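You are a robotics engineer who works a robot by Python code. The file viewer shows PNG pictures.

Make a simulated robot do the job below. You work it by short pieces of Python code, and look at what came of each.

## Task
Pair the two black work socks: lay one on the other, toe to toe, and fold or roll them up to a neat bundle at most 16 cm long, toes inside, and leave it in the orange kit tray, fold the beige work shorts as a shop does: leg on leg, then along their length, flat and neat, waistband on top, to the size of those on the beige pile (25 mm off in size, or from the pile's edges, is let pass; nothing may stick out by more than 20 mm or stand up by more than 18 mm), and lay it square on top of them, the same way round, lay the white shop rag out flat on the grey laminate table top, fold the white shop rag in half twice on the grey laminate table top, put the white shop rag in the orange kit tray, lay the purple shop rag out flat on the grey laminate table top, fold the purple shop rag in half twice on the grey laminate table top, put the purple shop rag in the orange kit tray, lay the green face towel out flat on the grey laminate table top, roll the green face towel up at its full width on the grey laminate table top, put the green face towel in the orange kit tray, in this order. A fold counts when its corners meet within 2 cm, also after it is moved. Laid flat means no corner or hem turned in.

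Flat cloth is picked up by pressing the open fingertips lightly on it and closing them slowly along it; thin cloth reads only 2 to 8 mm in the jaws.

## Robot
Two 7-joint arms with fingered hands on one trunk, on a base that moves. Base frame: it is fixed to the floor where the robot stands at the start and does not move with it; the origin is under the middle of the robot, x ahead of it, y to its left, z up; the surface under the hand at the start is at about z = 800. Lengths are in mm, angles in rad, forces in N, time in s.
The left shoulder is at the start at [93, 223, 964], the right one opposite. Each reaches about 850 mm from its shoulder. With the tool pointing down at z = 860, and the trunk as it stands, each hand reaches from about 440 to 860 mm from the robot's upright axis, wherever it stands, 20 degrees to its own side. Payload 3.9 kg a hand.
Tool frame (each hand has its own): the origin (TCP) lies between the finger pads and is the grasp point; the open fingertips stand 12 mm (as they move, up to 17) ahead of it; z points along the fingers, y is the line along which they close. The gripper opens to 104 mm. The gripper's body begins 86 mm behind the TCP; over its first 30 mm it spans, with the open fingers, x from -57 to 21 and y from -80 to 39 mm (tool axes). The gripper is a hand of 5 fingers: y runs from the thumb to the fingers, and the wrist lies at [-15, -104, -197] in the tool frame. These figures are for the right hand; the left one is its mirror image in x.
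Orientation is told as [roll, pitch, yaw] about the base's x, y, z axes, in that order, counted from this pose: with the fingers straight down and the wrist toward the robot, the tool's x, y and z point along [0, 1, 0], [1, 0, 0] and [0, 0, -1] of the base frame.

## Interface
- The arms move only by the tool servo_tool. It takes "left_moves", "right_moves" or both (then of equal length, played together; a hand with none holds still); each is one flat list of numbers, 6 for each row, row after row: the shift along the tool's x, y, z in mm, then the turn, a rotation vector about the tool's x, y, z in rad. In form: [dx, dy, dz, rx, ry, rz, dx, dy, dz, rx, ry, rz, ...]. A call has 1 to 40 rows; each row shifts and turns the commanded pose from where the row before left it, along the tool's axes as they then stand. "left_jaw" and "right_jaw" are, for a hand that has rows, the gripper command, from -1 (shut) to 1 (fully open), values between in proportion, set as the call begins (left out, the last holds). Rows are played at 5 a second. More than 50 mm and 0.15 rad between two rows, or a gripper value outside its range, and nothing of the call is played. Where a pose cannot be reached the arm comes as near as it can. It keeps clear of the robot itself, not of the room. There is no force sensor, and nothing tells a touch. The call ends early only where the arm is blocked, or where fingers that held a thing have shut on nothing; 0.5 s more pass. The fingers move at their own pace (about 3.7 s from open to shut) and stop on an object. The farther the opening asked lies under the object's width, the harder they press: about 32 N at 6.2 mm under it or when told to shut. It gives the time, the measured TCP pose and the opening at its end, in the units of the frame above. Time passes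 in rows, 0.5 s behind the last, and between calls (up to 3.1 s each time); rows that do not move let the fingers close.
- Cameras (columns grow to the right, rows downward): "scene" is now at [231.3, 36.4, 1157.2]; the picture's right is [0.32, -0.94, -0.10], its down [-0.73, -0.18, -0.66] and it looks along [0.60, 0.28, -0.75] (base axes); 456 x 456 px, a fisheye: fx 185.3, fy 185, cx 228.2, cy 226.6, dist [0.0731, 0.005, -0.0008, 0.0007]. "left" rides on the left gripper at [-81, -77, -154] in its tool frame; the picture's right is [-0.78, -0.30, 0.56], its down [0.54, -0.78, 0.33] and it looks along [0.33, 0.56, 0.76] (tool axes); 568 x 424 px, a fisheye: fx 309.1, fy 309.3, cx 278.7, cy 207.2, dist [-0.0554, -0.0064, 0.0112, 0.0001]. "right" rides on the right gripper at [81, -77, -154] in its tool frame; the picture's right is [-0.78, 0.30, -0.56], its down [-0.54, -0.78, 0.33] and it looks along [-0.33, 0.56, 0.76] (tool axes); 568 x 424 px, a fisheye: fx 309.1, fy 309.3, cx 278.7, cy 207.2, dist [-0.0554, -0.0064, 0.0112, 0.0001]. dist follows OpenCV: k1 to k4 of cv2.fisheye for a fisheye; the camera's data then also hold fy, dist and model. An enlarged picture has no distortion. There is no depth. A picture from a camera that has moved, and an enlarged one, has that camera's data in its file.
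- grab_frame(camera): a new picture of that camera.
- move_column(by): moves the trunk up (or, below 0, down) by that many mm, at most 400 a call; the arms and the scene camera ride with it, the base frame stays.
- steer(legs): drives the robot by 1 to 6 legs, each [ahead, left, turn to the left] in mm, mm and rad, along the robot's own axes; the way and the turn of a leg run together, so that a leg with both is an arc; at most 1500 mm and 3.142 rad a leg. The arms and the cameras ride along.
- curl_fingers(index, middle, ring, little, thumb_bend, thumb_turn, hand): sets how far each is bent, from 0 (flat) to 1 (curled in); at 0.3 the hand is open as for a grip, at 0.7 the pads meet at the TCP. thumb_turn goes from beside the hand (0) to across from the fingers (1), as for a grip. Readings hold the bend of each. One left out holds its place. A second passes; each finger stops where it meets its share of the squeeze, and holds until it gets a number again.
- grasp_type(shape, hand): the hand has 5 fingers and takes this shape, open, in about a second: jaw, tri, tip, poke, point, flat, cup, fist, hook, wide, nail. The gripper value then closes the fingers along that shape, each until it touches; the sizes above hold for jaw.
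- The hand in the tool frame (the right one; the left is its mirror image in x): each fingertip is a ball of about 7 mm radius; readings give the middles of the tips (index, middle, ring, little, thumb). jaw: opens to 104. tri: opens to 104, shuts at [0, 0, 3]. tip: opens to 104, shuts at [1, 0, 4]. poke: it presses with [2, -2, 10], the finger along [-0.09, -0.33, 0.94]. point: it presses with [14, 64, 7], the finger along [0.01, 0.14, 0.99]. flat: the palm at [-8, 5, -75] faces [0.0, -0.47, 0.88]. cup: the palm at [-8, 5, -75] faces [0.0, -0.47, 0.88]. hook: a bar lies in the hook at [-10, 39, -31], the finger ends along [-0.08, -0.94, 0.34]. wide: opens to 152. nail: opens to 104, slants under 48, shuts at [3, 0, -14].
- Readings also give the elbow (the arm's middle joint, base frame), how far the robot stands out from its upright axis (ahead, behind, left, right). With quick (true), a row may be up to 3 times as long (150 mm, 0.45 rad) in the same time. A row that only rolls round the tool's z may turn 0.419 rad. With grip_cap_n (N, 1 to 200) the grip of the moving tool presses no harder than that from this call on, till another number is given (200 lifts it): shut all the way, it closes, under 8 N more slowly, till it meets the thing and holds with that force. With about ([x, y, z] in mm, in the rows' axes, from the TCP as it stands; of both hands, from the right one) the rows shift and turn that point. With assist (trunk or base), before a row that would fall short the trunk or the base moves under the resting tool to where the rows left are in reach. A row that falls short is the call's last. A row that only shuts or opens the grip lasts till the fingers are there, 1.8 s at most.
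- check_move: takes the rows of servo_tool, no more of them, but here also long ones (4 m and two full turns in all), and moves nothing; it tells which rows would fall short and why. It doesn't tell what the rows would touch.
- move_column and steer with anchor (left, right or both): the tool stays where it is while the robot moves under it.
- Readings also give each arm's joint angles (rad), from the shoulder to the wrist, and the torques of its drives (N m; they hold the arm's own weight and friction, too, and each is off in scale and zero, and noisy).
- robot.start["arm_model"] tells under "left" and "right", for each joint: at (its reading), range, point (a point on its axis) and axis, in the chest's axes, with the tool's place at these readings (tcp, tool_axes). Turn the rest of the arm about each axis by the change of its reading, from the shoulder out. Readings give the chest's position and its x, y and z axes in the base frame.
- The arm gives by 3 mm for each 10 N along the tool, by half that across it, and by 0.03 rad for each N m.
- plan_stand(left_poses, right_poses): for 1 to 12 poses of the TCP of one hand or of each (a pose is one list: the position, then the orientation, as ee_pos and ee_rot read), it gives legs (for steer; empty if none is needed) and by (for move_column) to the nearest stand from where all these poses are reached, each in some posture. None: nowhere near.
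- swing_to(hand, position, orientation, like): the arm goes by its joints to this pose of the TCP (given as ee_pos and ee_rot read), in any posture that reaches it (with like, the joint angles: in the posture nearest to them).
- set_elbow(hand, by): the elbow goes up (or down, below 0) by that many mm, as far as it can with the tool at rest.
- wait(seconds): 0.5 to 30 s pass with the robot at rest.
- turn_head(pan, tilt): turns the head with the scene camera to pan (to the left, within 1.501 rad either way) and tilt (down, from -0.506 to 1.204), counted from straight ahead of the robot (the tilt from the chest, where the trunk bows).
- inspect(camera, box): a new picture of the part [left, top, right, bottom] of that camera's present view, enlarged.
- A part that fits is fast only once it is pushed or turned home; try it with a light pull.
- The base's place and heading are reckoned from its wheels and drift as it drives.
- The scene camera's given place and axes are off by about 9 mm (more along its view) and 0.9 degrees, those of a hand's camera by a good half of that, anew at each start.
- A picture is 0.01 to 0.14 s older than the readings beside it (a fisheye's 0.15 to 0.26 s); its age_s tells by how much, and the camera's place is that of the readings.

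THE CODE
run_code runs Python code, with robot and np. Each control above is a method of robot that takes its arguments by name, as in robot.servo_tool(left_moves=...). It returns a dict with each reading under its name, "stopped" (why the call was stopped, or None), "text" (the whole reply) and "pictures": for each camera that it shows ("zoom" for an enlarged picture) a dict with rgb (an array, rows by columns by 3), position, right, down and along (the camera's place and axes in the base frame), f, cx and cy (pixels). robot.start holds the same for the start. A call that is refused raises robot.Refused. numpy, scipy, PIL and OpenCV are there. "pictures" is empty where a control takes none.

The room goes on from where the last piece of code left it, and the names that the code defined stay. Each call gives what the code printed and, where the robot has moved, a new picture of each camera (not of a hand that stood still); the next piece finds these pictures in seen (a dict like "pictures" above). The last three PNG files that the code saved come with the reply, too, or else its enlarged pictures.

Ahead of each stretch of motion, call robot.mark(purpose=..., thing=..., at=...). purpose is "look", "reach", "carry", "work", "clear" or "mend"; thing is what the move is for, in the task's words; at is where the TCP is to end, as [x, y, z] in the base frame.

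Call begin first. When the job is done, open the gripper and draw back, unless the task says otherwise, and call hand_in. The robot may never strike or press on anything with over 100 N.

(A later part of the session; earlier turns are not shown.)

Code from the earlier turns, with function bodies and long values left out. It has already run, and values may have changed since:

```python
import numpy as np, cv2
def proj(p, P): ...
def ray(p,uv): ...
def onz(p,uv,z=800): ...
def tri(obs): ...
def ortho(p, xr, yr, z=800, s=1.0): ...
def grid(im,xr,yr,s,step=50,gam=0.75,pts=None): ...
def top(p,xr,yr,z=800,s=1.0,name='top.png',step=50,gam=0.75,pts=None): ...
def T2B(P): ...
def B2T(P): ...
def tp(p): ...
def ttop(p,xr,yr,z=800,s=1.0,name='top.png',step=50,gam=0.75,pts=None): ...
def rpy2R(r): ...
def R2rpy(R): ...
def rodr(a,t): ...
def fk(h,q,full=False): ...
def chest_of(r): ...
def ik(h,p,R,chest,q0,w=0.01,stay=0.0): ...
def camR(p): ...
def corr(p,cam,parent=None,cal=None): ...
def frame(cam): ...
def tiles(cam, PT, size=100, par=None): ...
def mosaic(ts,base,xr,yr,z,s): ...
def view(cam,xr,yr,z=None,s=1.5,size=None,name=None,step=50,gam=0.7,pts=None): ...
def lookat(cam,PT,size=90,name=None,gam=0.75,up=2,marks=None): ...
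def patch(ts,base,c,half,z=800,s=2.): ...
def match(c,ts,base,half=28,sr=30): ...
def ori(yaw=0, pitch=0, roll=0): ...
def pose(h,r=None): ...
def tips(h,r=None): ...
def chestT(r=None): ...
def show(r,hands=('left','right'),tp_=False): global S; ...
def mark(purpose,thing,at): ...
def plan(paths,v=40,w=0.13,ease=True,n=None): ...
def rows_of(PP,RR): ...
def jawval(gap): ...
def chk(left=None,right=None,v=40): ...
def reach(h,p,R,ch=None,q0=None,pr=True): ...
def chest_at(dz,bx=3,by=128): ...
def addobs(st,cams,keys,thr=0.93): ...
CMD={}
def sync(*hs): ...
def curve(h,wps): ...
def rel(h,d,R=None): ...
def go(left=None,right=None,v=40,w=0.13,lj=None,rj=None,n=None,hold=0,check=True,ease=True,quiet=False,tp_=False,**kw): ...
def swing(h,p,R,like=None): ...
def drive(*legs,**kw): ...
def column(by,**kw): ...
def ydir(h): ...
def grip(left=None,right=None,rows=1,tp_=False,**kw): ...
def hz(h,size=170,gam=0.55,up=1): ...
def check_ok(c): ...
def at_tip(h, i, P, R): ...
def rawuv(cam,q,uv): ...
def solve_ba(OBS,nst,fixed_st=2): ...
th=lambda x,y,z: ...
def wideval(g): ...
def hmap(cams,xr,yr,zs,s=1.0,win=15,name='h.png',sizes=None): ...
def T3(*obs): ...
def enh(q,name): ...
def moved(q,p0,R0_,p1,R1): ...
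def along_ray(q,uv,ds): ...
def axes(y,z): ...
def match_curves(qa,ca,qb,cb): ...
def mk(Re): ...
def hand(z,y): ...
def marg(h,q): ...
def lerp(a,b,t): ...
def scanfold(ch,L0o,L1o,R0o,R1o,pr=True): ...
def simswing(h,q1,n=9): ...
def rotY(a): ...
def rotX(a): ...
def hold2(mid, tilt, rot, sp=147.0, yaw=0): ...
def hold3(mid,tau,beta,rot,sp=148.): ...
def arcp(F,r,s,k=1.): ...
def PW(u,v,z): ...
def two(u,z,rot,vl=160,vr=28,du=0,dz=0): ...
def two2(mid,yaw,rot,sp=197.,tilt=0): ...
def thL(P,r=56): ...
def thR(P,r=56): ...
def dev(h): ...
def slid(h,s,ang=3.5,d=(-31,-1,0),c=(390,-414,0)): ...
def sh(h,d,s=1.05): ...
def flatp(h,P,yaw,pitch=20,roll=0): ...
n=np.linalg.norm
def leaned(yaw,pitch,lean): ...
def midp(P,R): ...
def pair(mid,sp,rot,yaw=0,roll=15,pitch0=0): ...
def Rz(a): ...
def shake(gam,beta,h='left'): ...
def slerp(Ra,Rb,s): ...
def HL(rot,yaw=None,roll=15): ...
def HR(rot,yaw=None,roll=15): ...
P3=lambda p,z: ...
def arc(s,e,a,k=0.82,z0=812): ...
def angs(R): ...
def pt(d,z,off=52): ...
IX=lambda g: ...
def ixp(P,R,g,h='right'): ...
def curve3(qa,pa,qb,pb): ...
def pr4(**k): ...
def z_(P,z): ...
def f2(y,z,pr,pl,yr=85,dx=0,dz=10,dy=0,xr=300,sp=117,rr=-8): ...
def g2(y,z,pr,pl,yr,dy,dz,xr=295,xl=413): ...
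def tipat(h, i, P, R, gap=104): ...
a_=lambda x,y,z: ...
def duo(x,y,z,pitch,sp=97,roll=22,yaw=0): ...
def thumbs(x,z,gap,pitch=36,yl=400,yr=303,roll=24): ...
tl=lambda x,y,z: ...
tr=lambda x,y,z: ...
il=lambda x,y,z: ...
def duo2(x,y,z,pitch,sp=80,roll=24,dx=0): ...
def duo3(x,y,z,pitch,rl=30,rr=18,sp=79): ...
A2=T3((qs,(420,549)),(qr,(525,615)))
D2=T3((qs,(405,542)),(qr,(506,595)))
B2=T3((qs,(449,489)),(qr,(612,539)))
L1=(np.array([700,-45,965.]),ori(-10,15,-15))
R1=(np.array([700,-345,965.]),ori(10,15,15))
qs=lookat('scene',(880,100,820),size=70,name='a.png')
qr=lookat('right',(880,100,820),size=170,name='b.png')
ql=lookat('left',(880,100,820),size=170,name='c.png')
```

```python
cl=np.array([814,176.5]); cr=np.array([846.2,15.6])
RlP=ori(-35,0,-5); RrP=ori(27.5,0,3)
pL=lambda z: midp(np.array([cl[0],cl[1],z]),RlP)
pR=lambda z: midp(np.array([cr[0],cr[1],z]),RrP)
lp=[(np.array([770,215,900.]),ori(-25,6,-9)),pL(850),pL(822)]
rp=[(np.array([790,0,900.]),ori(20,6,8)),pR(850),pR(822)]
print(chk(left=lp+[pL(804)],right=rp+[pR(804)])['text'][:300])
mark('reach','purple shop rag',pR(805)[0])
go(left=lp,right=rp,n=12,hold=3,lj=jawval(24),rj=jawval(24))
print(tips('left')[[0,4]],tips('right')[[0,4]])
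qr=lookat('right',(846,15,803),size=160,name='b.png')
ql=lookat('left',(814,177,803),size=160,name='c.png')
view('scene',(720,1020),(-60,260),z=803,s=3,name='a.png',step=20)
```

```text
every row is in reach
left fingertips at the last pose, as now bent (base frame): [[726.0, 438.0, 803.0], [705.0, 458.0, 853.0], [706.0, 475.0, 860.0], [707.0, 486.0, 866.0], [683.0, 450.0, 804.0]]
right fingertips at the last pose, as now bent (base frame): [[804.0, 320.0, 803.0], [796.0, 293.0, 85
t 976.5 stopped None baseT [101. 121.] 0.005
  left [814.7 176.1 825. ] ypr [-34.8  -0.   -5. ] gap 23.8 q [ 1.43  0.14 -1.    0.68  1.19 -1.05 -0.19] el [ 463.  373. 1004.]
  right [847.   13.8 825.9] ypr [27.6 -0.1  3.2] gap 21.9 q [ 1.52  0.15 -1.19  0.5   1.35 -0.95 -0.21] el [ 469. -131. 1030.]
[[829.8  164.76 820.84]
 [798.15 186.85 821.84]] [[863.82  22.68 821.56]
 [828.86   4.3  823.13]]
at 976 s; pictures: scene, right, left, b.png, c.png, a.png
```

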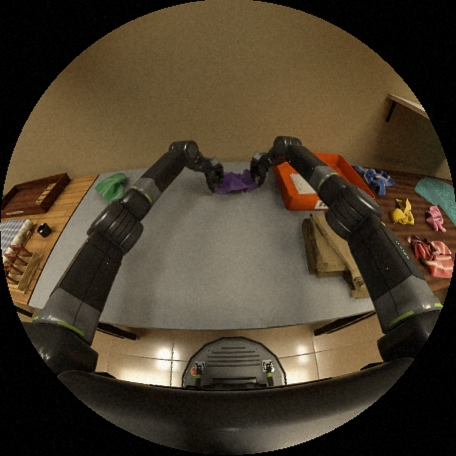

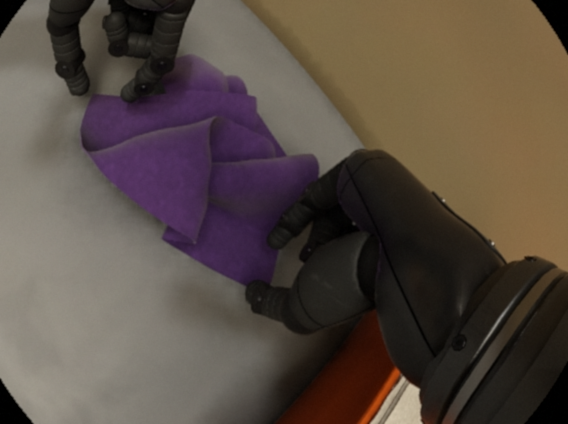

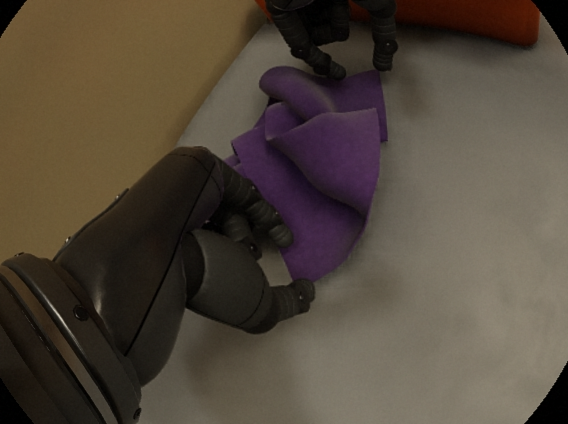

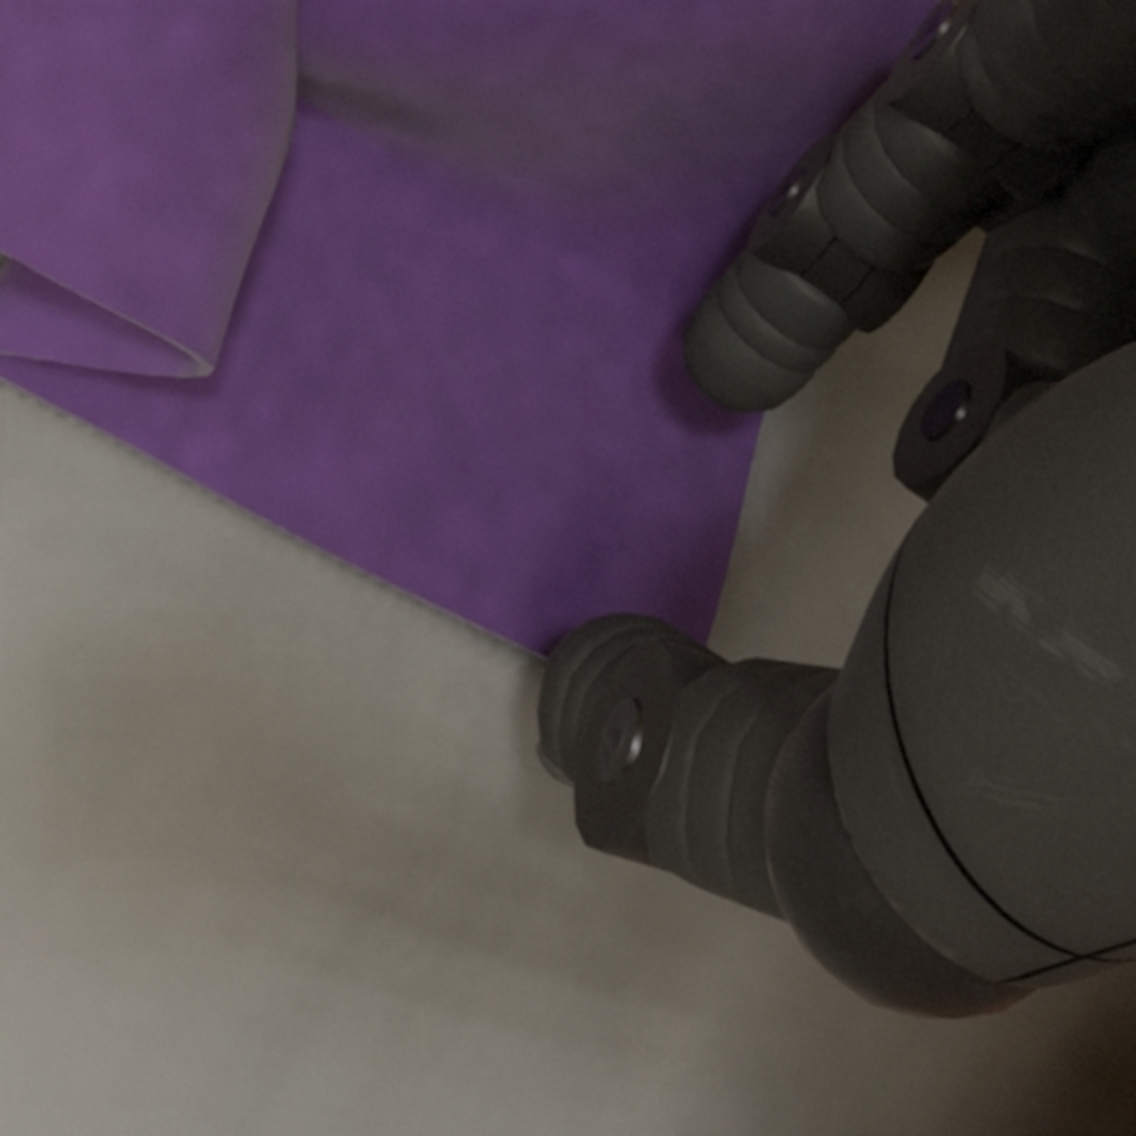

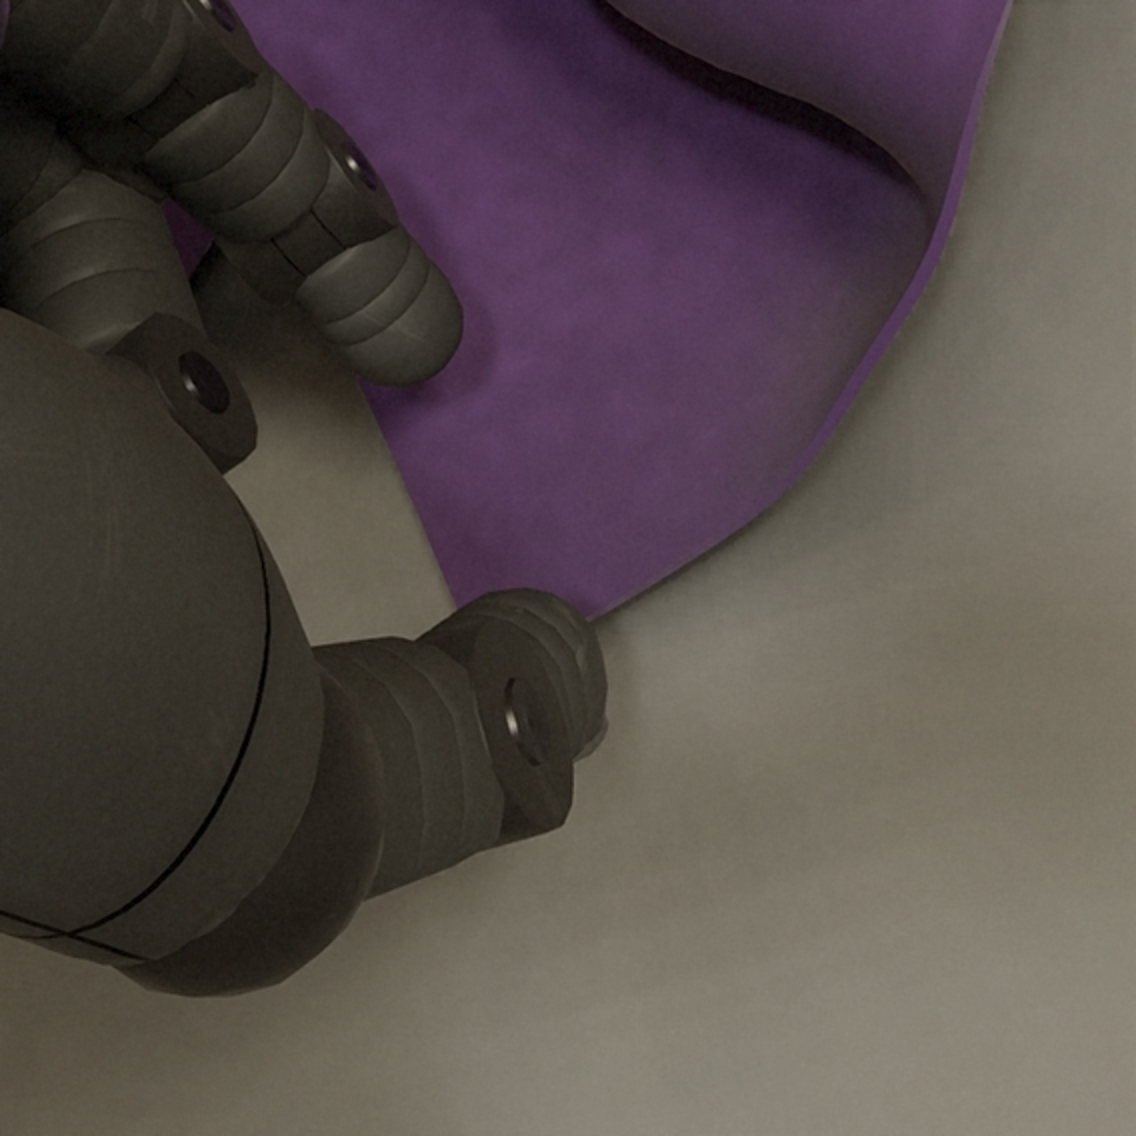

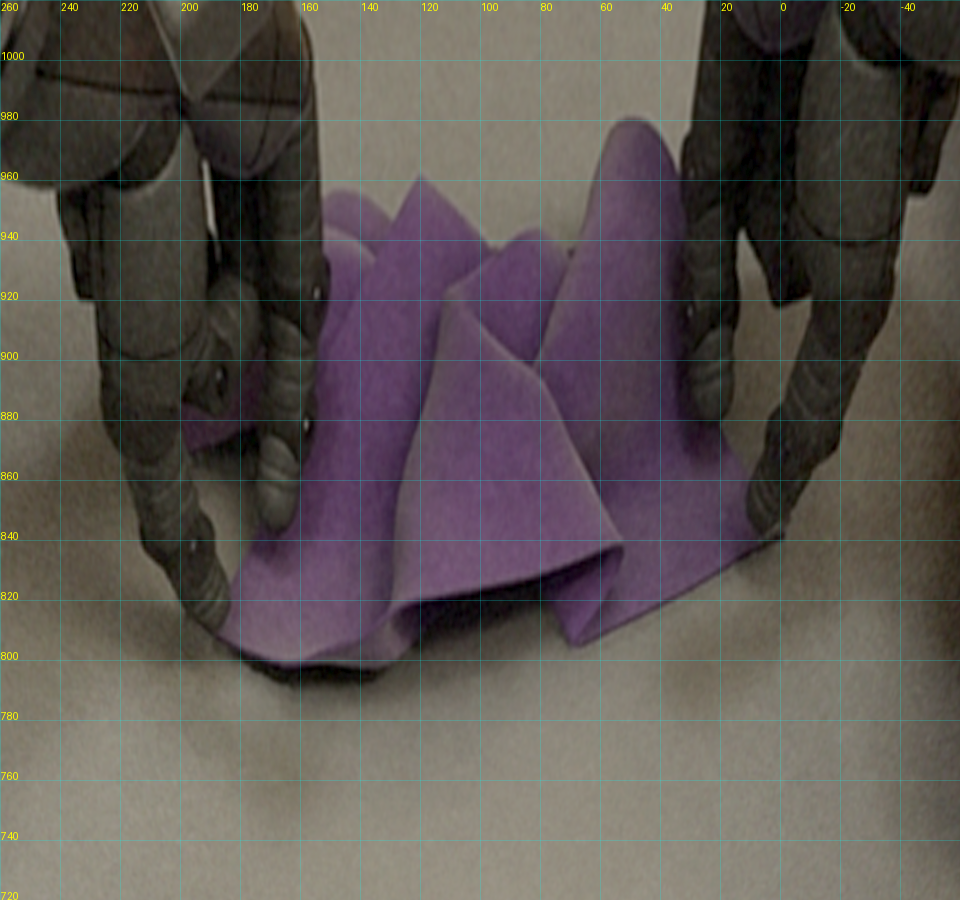

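```python
def hemrel(q,z,a1,a2,b1,b2,h):
    A1,A2,B1,B2=[onz(q,u,z)[:2] for u in (a1,a2,b1,b2)]
    def sd(P,a,b):
        d=(b-a)/n(b-a); return float(d[0]*(P[1]-a[1])-d[1]*(P[0]-a[0]))
    M=np.array([A2-A1,B1-B2]).T; t=np.linalg.solve(M,B1-A1); C=A1+t[0]*(A2-A1)
    T=tips(h)
    print(h,'corner',C,'| side hem: idx %.1f thumb %.1f | near hem: idx %.1f thumb %.1f'%(sd(T[0],A1,A2),sd(T[4],A1,A2),sd(T[0],B1,B2),sd(T[4],B1,B2)))
hemrel(ql,799.5,(455,605),(360,380),(590,620),(720,542),'left')
hemrel(qr,800,(708,645),(765,415),(545,658),(300,537),'right')
```

```text
left corner [813.15 193.52] | side hem: idx -15.9 thumb -13.5 | near hem: idx 29.1 thumb -9.4
right corner [843.15  -7.1 ] | side hem: idx 13.7 thumb 17.3 | near hem: idx -32.5 thumb 6.9
at 976 s; pictures: none, as the robot has not moved
```

```python
cr=cr-1.5*RrP[:2,1]
go(left=[pL(810),pL(805)],right=[pR(810),pR(805)],n=4,hold=3,grip_cap_n=8)
print(tips('left')[[0,4]],tips('right')[[0,4]]); dev('left'); dev('right')
print(pose('left')[0]-CMD['left'][0],pose('right')[0]-CMD['right'][0])
qr=lookat('right',(814,177,803),size=100,name='b.png')
ql=lookat('left',(846,15,803),size=100,name='c.png')
```

```text
t 978.0 stopped None baseT [101. 121.] 0.005
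  left [815.3 175.5 812.1] ypr [-34.8   0.4  -4.9] gap 24.3 q [ 1.41  0.12 -1.    0.65  1.18 -1.02 -0.22] el [461. 370. 998.]
  right [845.6  14.4 812.8] ypr [27.6  0.4  3.2] gap 23.9 q [ 1.49  0.15 -1.18  0.49  1.35 -0.92 -0.22] el [ 468. -131. 1023.]
    left stands off its aim by [ 1.1 -1.2  3.6]
    right stands off its aim by [ 0.7 -0.4  4.3]
[[830.48 164.2  808.07]
 [798.82 186.29 808.8 ]] [[862.36  23.39 808.64]
 [827.48   4.82 809.85]]
[ 1.13 -1.21  3.61] [ 0.65 -0.39  4.3 ]
at 978 s; pictures: scene, right, left, b.png, c.png
```

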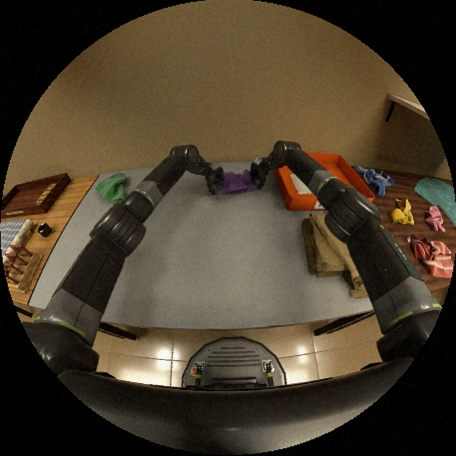

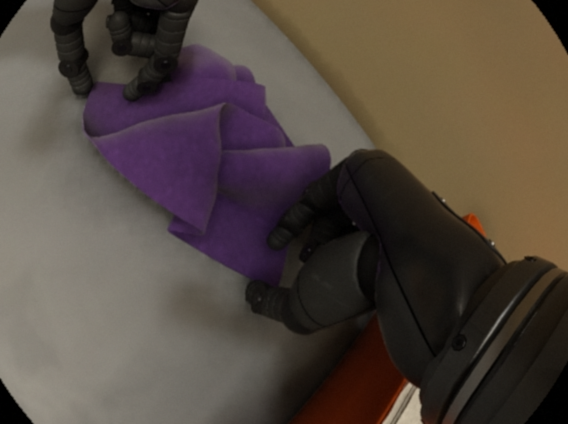

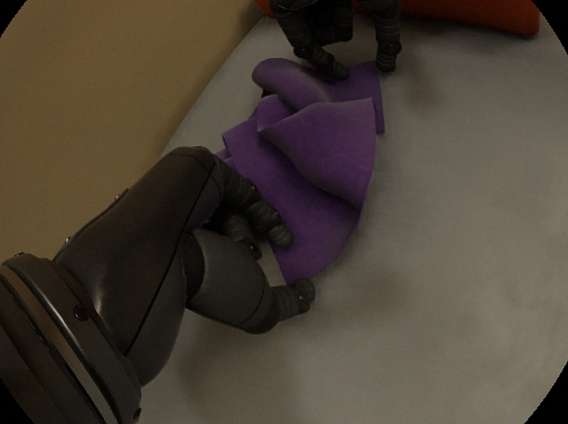

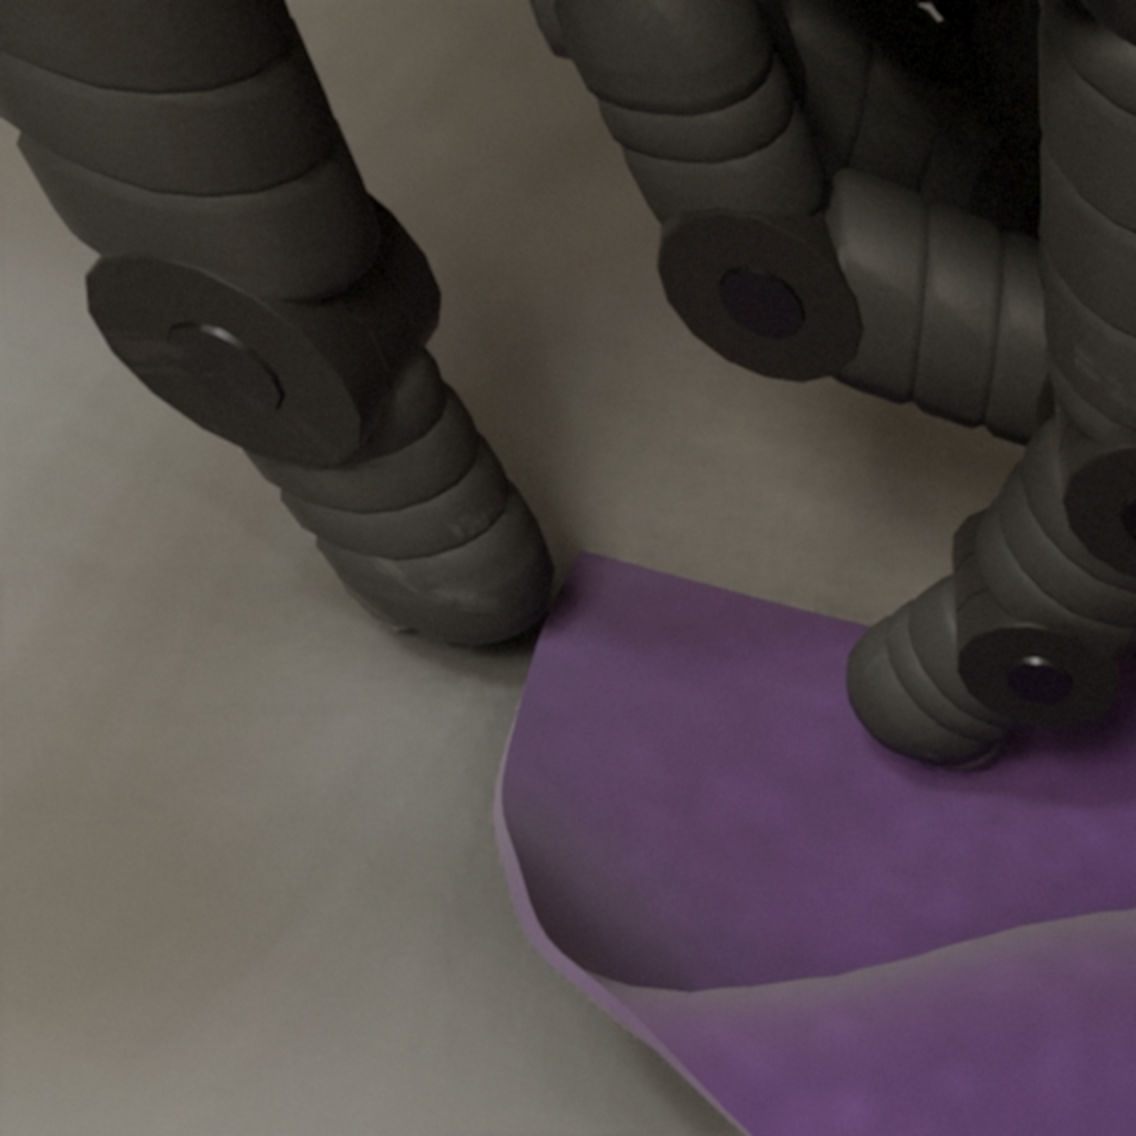

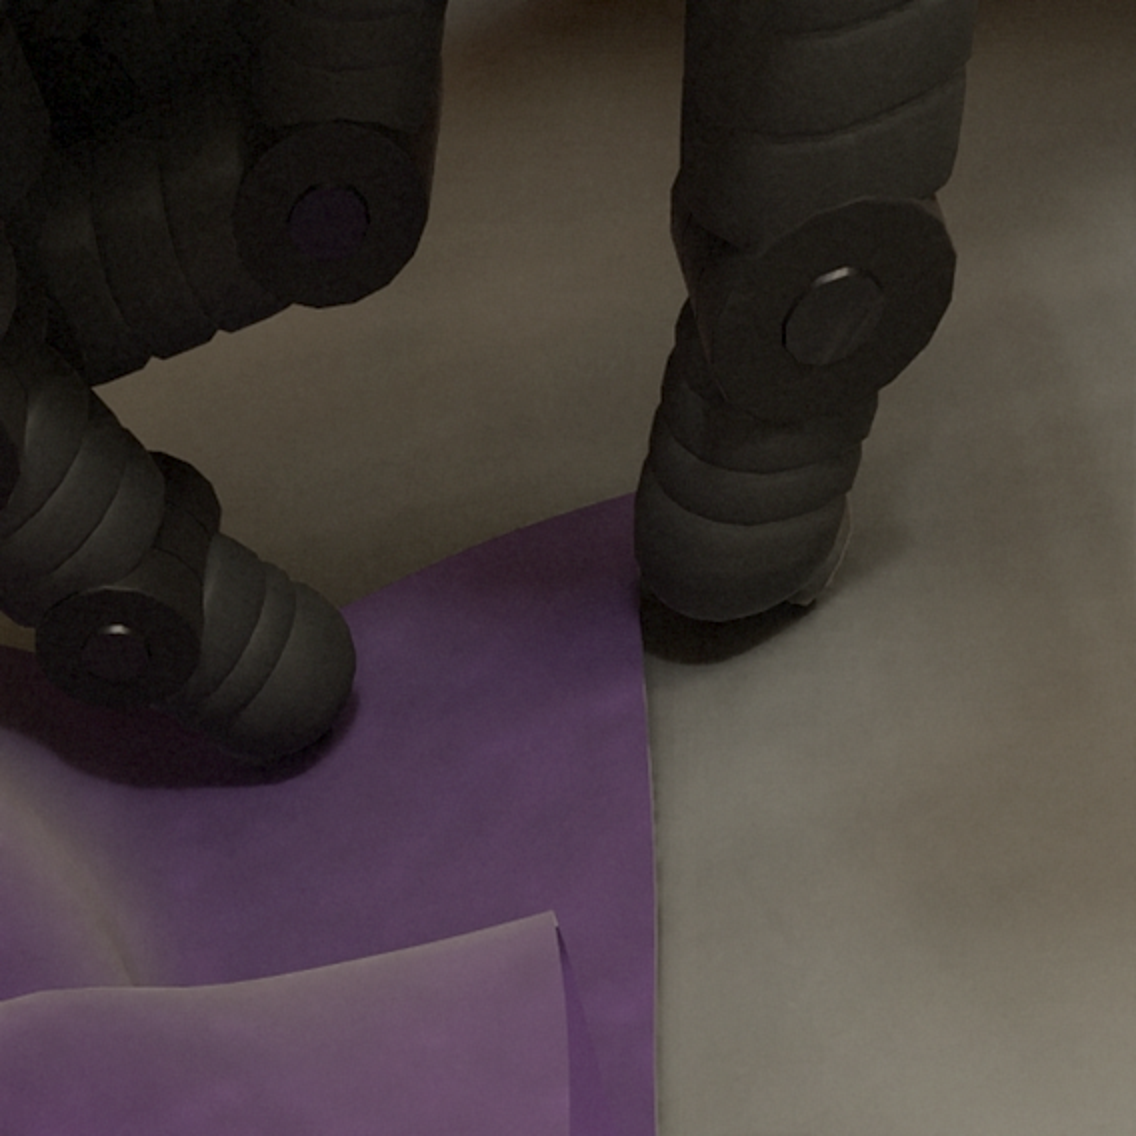

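```python
RlP=ori(-35,1.5,-5); RrP=ori(27.5,3,3)
go(left=[pL(806.3)],right=[pR(806.8)],n=1,quiet=True)
grip(left=-1,right=-1,rows=8,grip_cap_n=8)
print(tips('left')[[0,4]],tips('right')[[0,4]]); dev('left'); dev('right')
qr=lookat('right',(814,177,808),size=100,name='b.png')
ql=lookat('left',(846,15,808),size=100,name='c.png')
q3=lookat('right',(846,15,808),size=140,name='a.png')
```

```text
left stands off its aim by [ 0.1 -1.3  2.7]
    right stands off its aim by [ 0.3 -0.8  3.2]
t 985.2 stopped None baseT [101. 121.] 0.005
  left [813.8 174.9 812.8] ypr [-34.8   1.6  -4.8] gap 0.0 q [ 1.39  0.15 -1.    0.71  1.18 -1.   -0.19] el [459. 378. 993.]
  right [844.4  13.8 811.6] ypr [27.6  3.   3. ] gap 0.0 q [ 1.48  0.22 -1.24  0.62  1.37 -0.86 -0.15] el [ 463. -154. 1017.]
[[816.34 170.08 808.03]
 [806.42 181.97 808.67]] [[837.82  16.88 809.26]
 [848.1    9.21 810.45]]
at 987 s; pictures: scene, right, left, b.png, c.png, a.png
```

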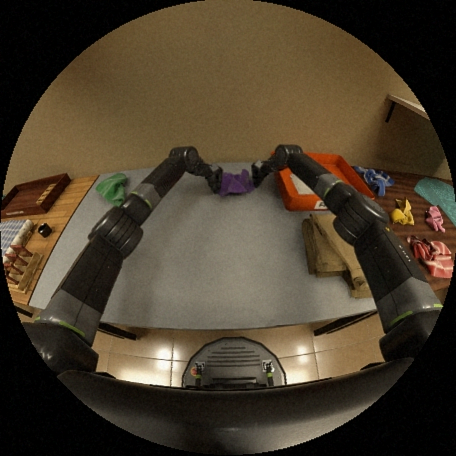

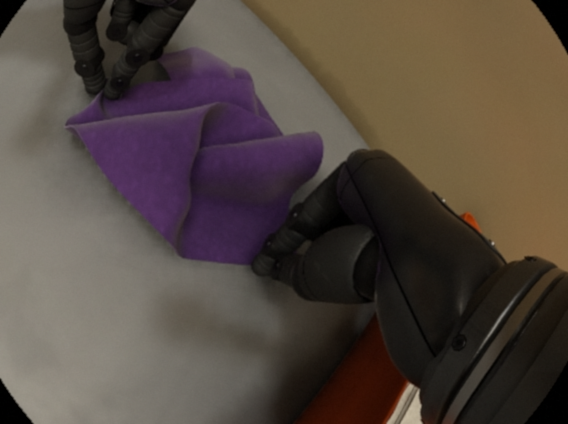

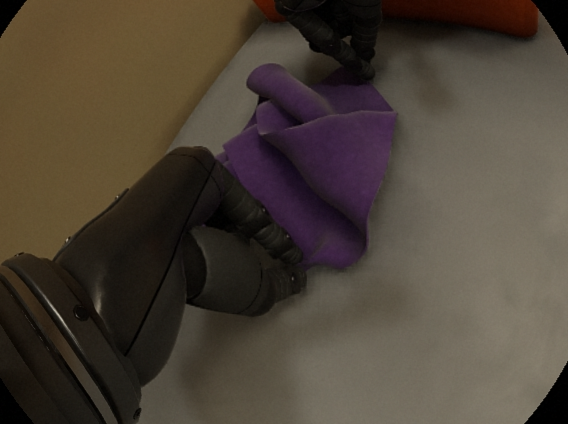

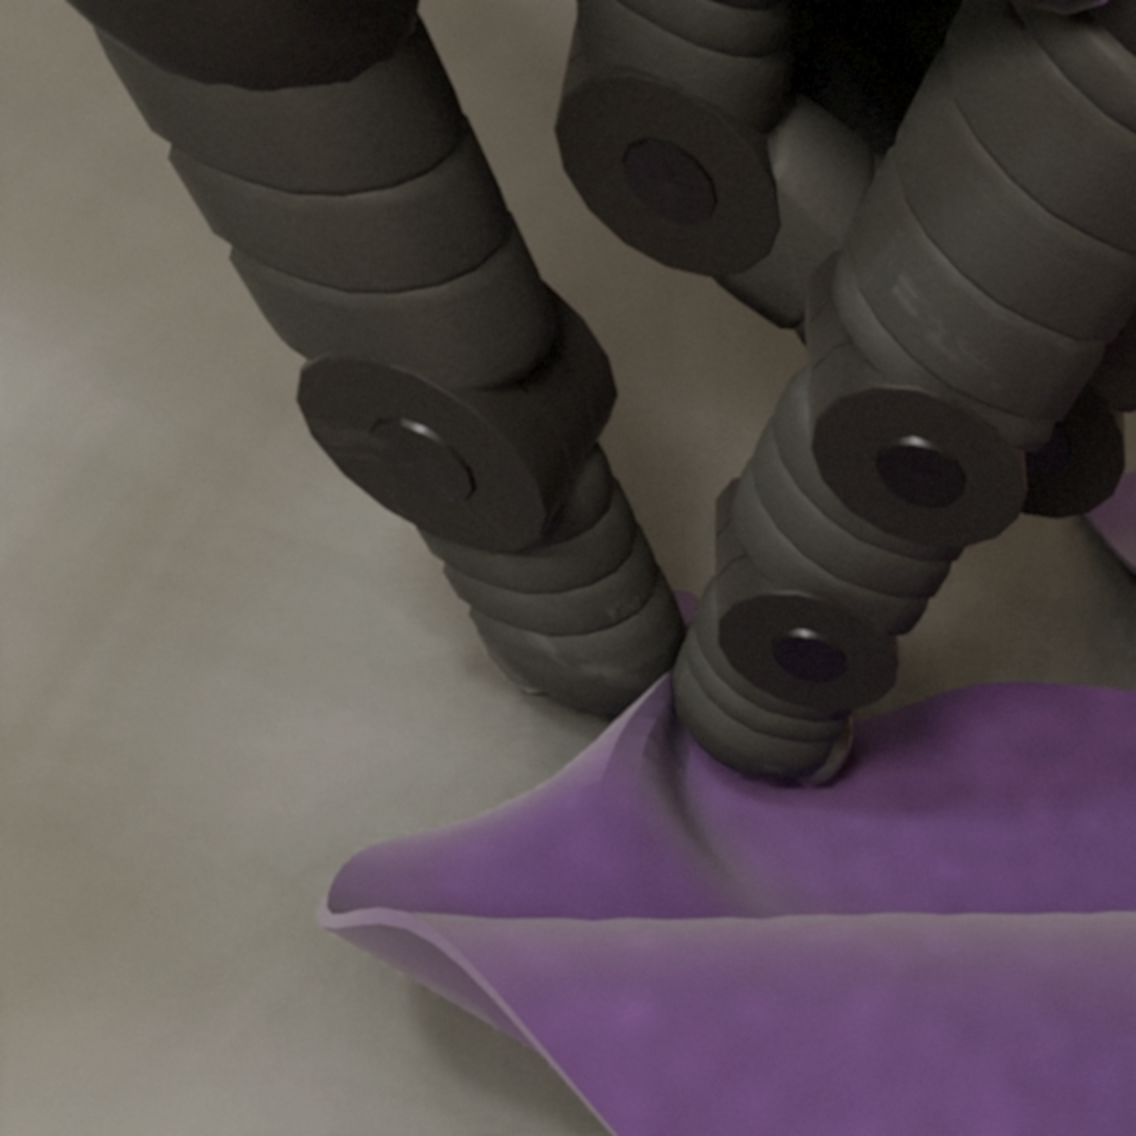

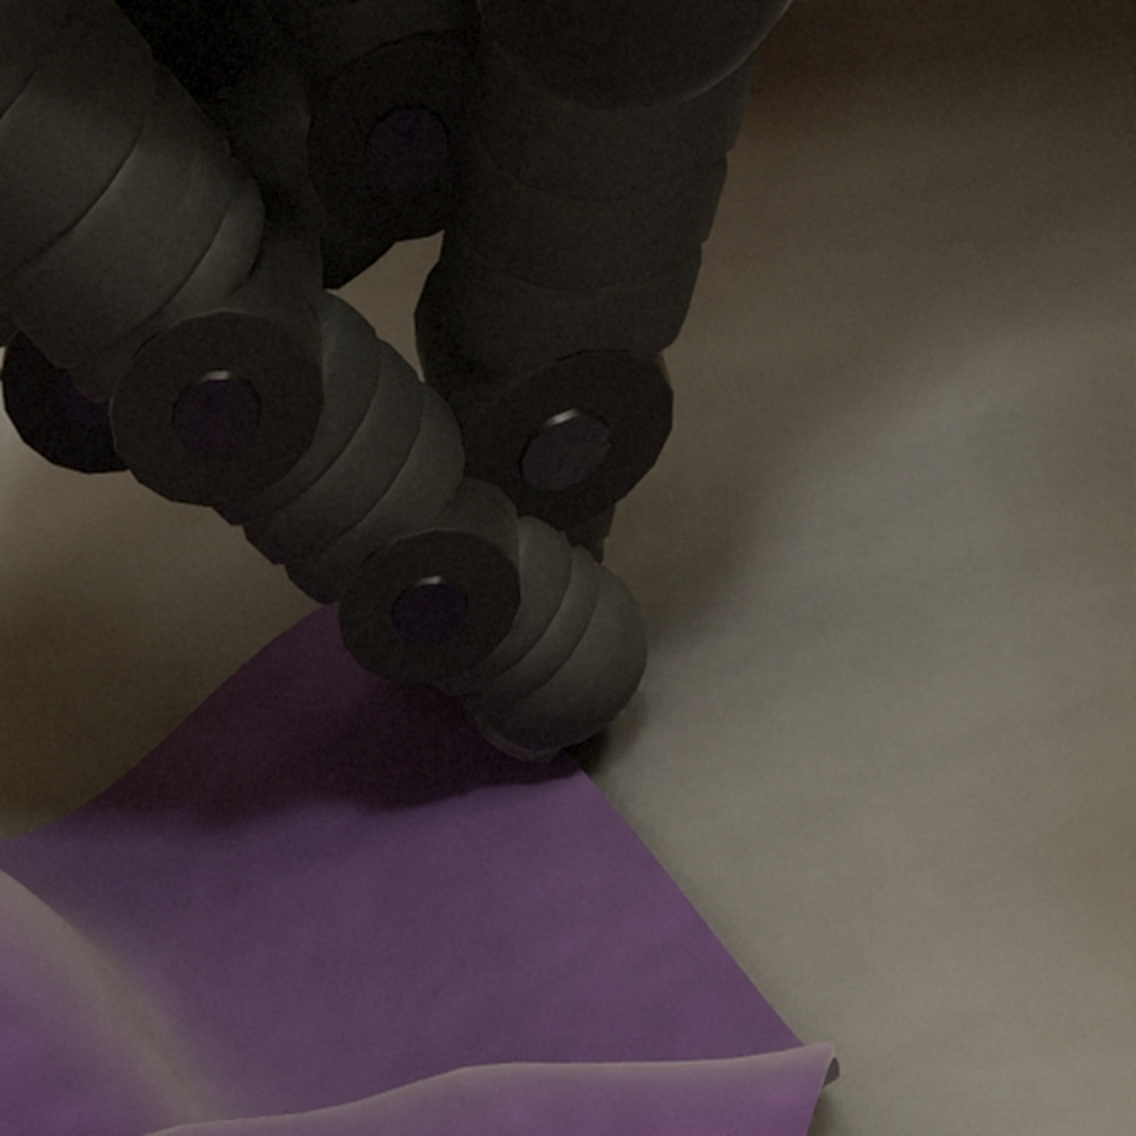

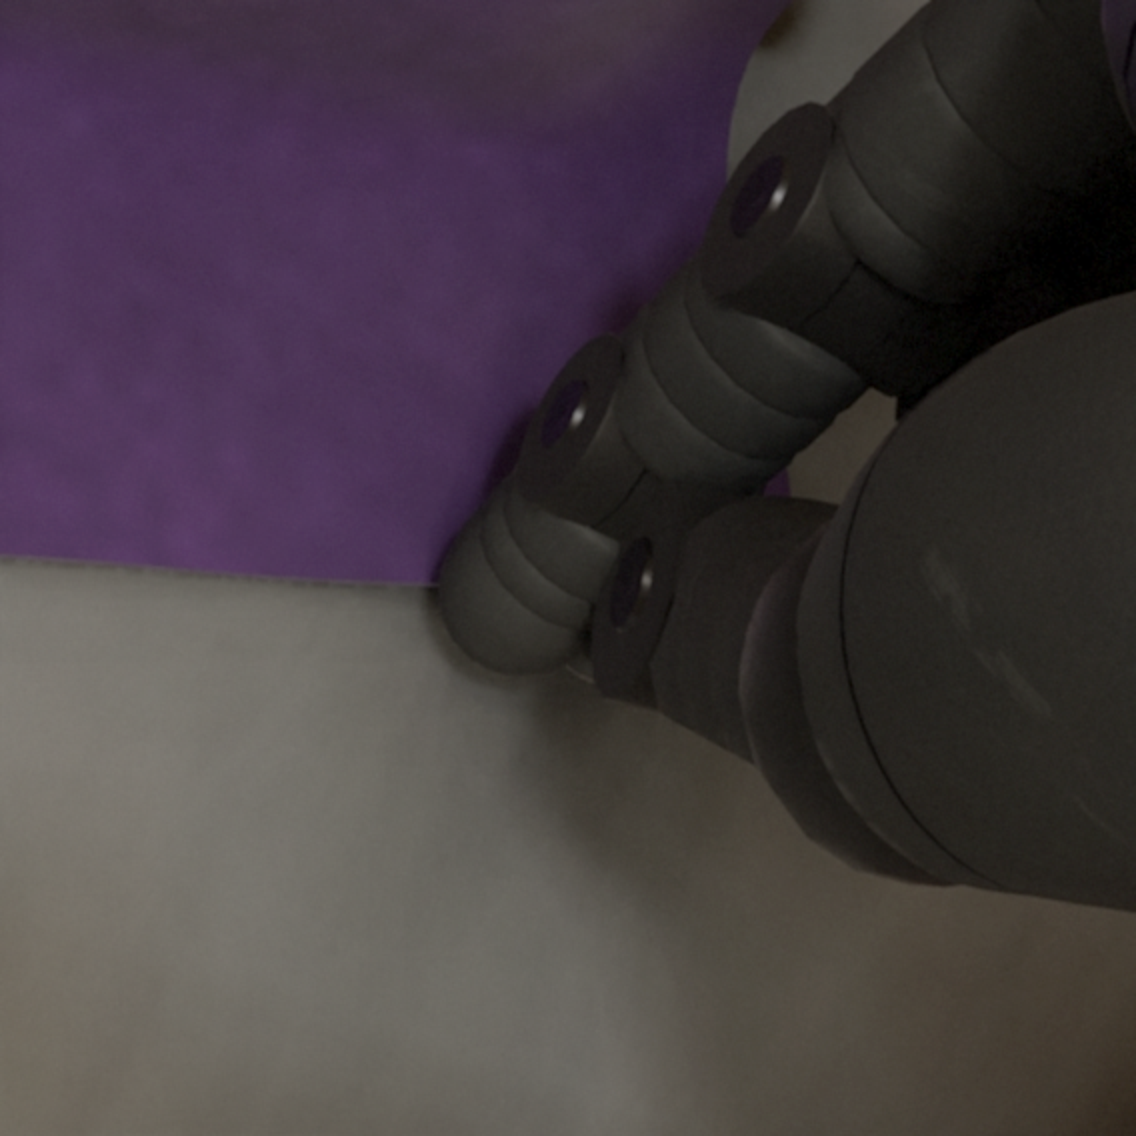

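```python
mark('mend','purple shop rag',pR(822)[0])
go(right=[pR(821)],n=2,quiet=True)
grip(right=jawval(24),rows=6)
print(tips('right')[[0,4]])
ql=lookat('left',(850,15,803),size=130,name='c.png')
q3=lookat('right',(850,15,803),size=160,name='b.png')
qs=lookat('scene',(850,30,803),size=45,name='a.png')
```

```text
t 991.5 stopped None baseT [101. 121.] 0.005
  right [844.8  13.5 824.3] ypr [27.6  3.   3. ] gap 22.6 q [ 1.49  0.23 -1.24  0.64  1.36 -0.88 -0.13] el [ 465. -156. 1023.]
[[862.89  23.19 821.67]
 [827.16   3.38 819.49]]
at 992 s; pictures: scene, right, c.png, b.png, a.png
```

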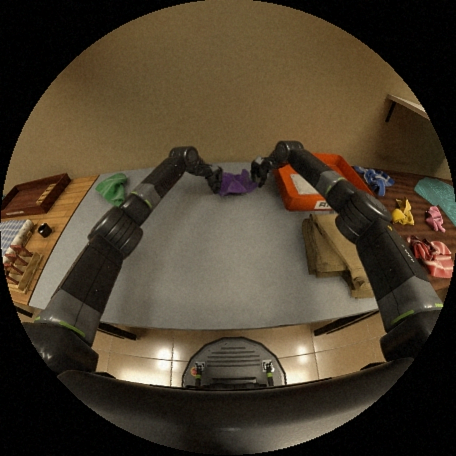

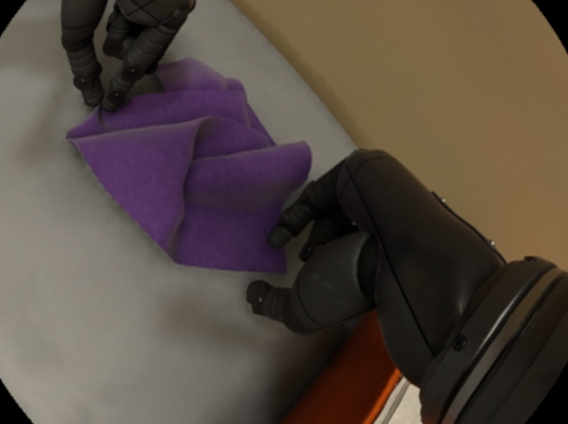

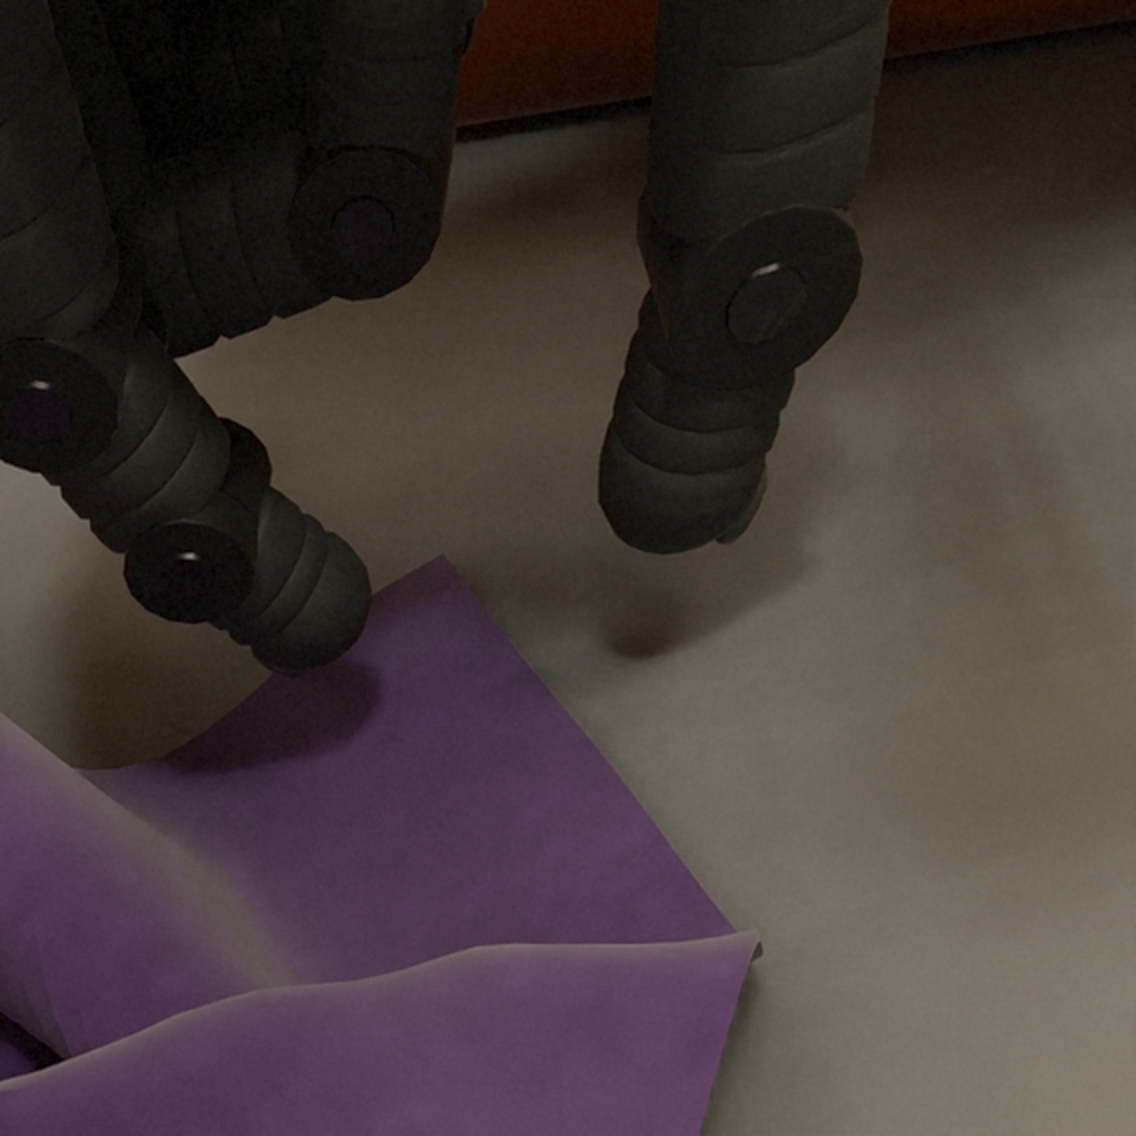

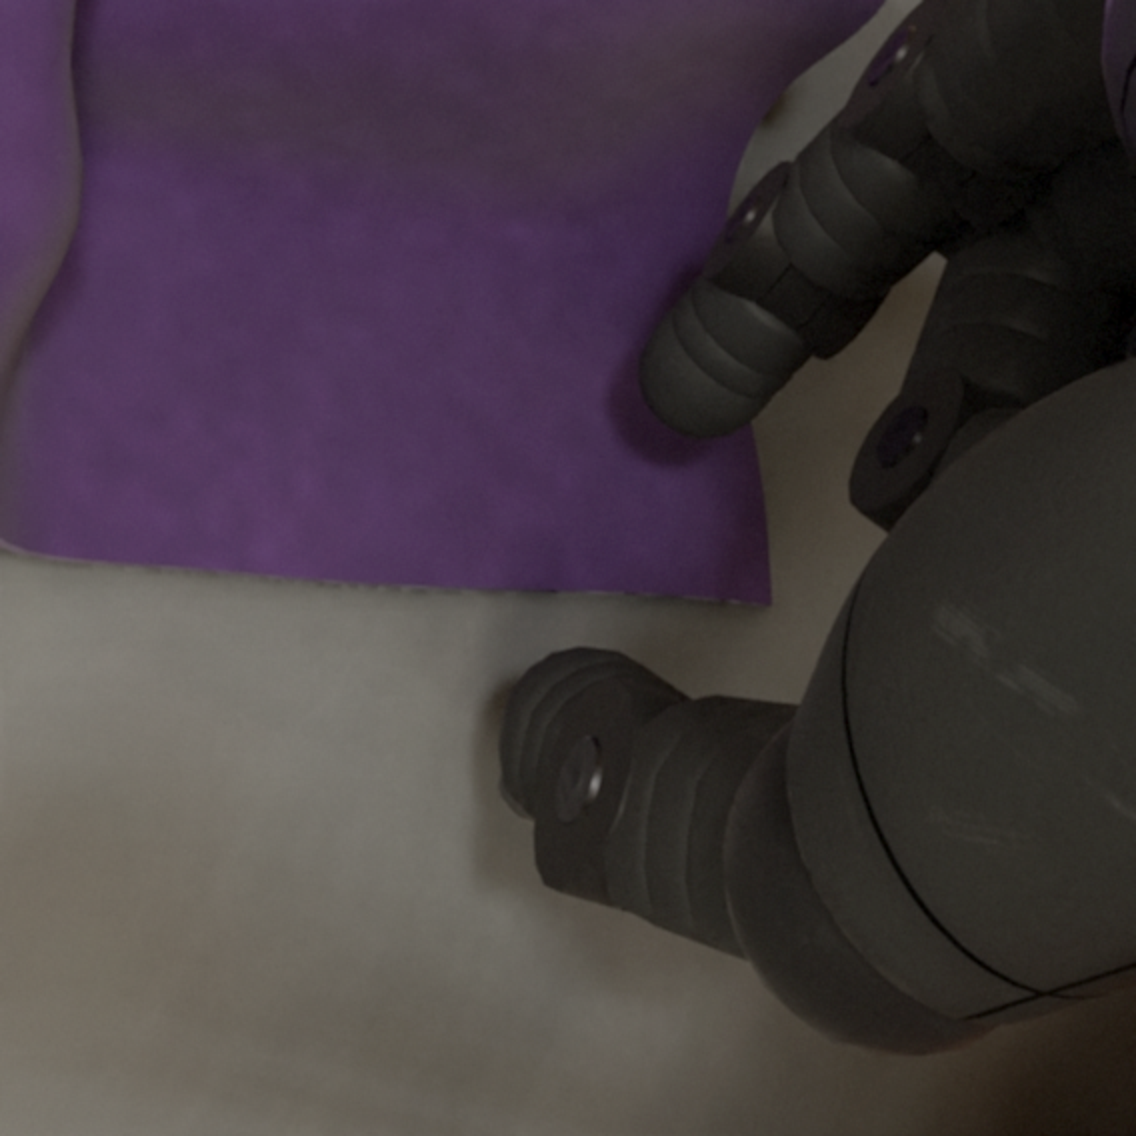

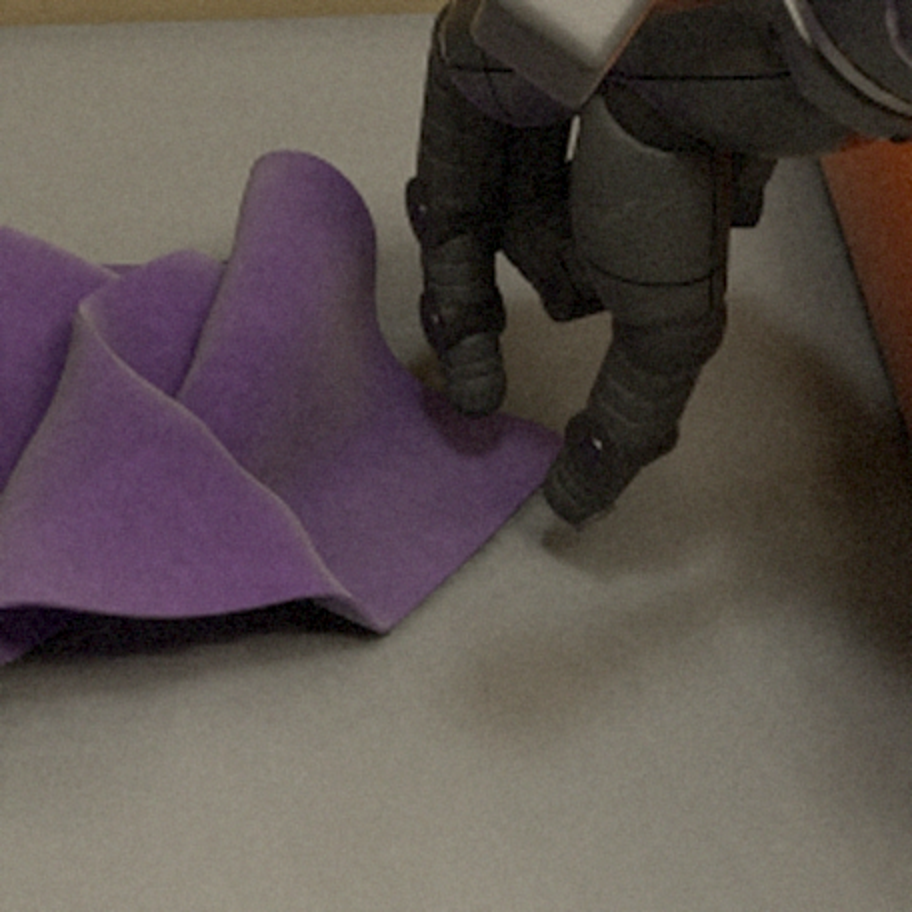

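```python
C=T3((ql,(443,555)),(q3,(772,605))); print(C)
a=onz(q3,(772,605),800); b=onz(q3,(300,580),800); c=onz(q3,(752,430),800)
d=(b-a)[:2]/n((b-a)[:2]); e=(c-a)[:2]/n((c-a)[:2]); nrm=np.array([d[1],-d[0]])
print(a,d,e,nrm,np.degrees(np.arctan2(nrm[1],nrm[0])))
yaw=np.degrees(np.arctan2(nrm[1],nrm[0]))
cr=a[:2]+17*d+11*nrm; RrP=ori(yaw,0.5,0)
print(cr); print(chk(right=[pR(821),pR(806)])['text'][:300])
```

```text
[867.   -4.2 799.1] [0.7 0.7]
[867.02  -4.19 799.08]
[865.55  -4.03 800.  ] [-0.79  0.61] [0.6 0.8] [0.61 0.79] 52.207212980408926
[858.85  15.08]
right hand would fall short: row 3, 4 (row 3: the arm is stretched; short by 4.0 mm and 0.105 rad; the last pose is in reach with the trunk moved by -200.0 mm; with assist the robot looks for a place from which the rows are in reach)
right fingertips at the last pose, as now bent (base frame): [[808
at 992 s; pictures: scene
```

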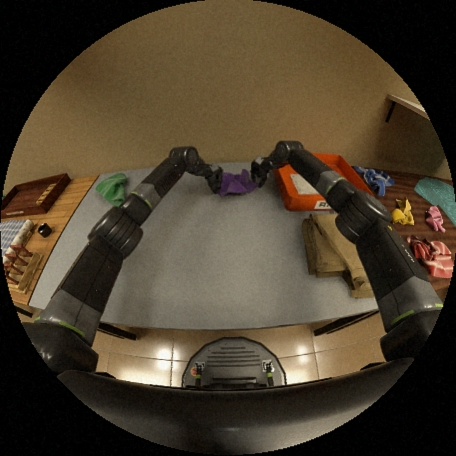

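```python
RrP=ori(yaw,0,-20); cr=a[:2]+18*d+11*nrm
print(chk(right=[pR(821),pR(806)])['text'][:100])
mark('reach','purple shop rag',pR(806.5)[0])
go(right=[pR(820)],n=5,hold=2)
print(tips('right')[[0,4]])
q3=lookat('right',(858,15,803),size=160,name='b.png')
ql=lookat('left',(855,15,803),size=130,name='c.png')
```

```text
every row is in reach
right fingertips at the last pose, as now bent (base frame): [[808.0, 327.0, 8
t 993.1 stopped None baseT [101. 121.] 0.005
  right [857.4  16.3 823.7] ypr [ 52.1  -0.  -20.1] gap 22.6 q [ 1.5   0.2  -1.29  0.66  1.3  -0.84 -0.6 ] el [ 466. -145. 1024.]
[[870.94  31.65 820.23]
 [846.54  -1.19 820.57]]
at 993 s; pictures: scene, right, b.png, c.png
```

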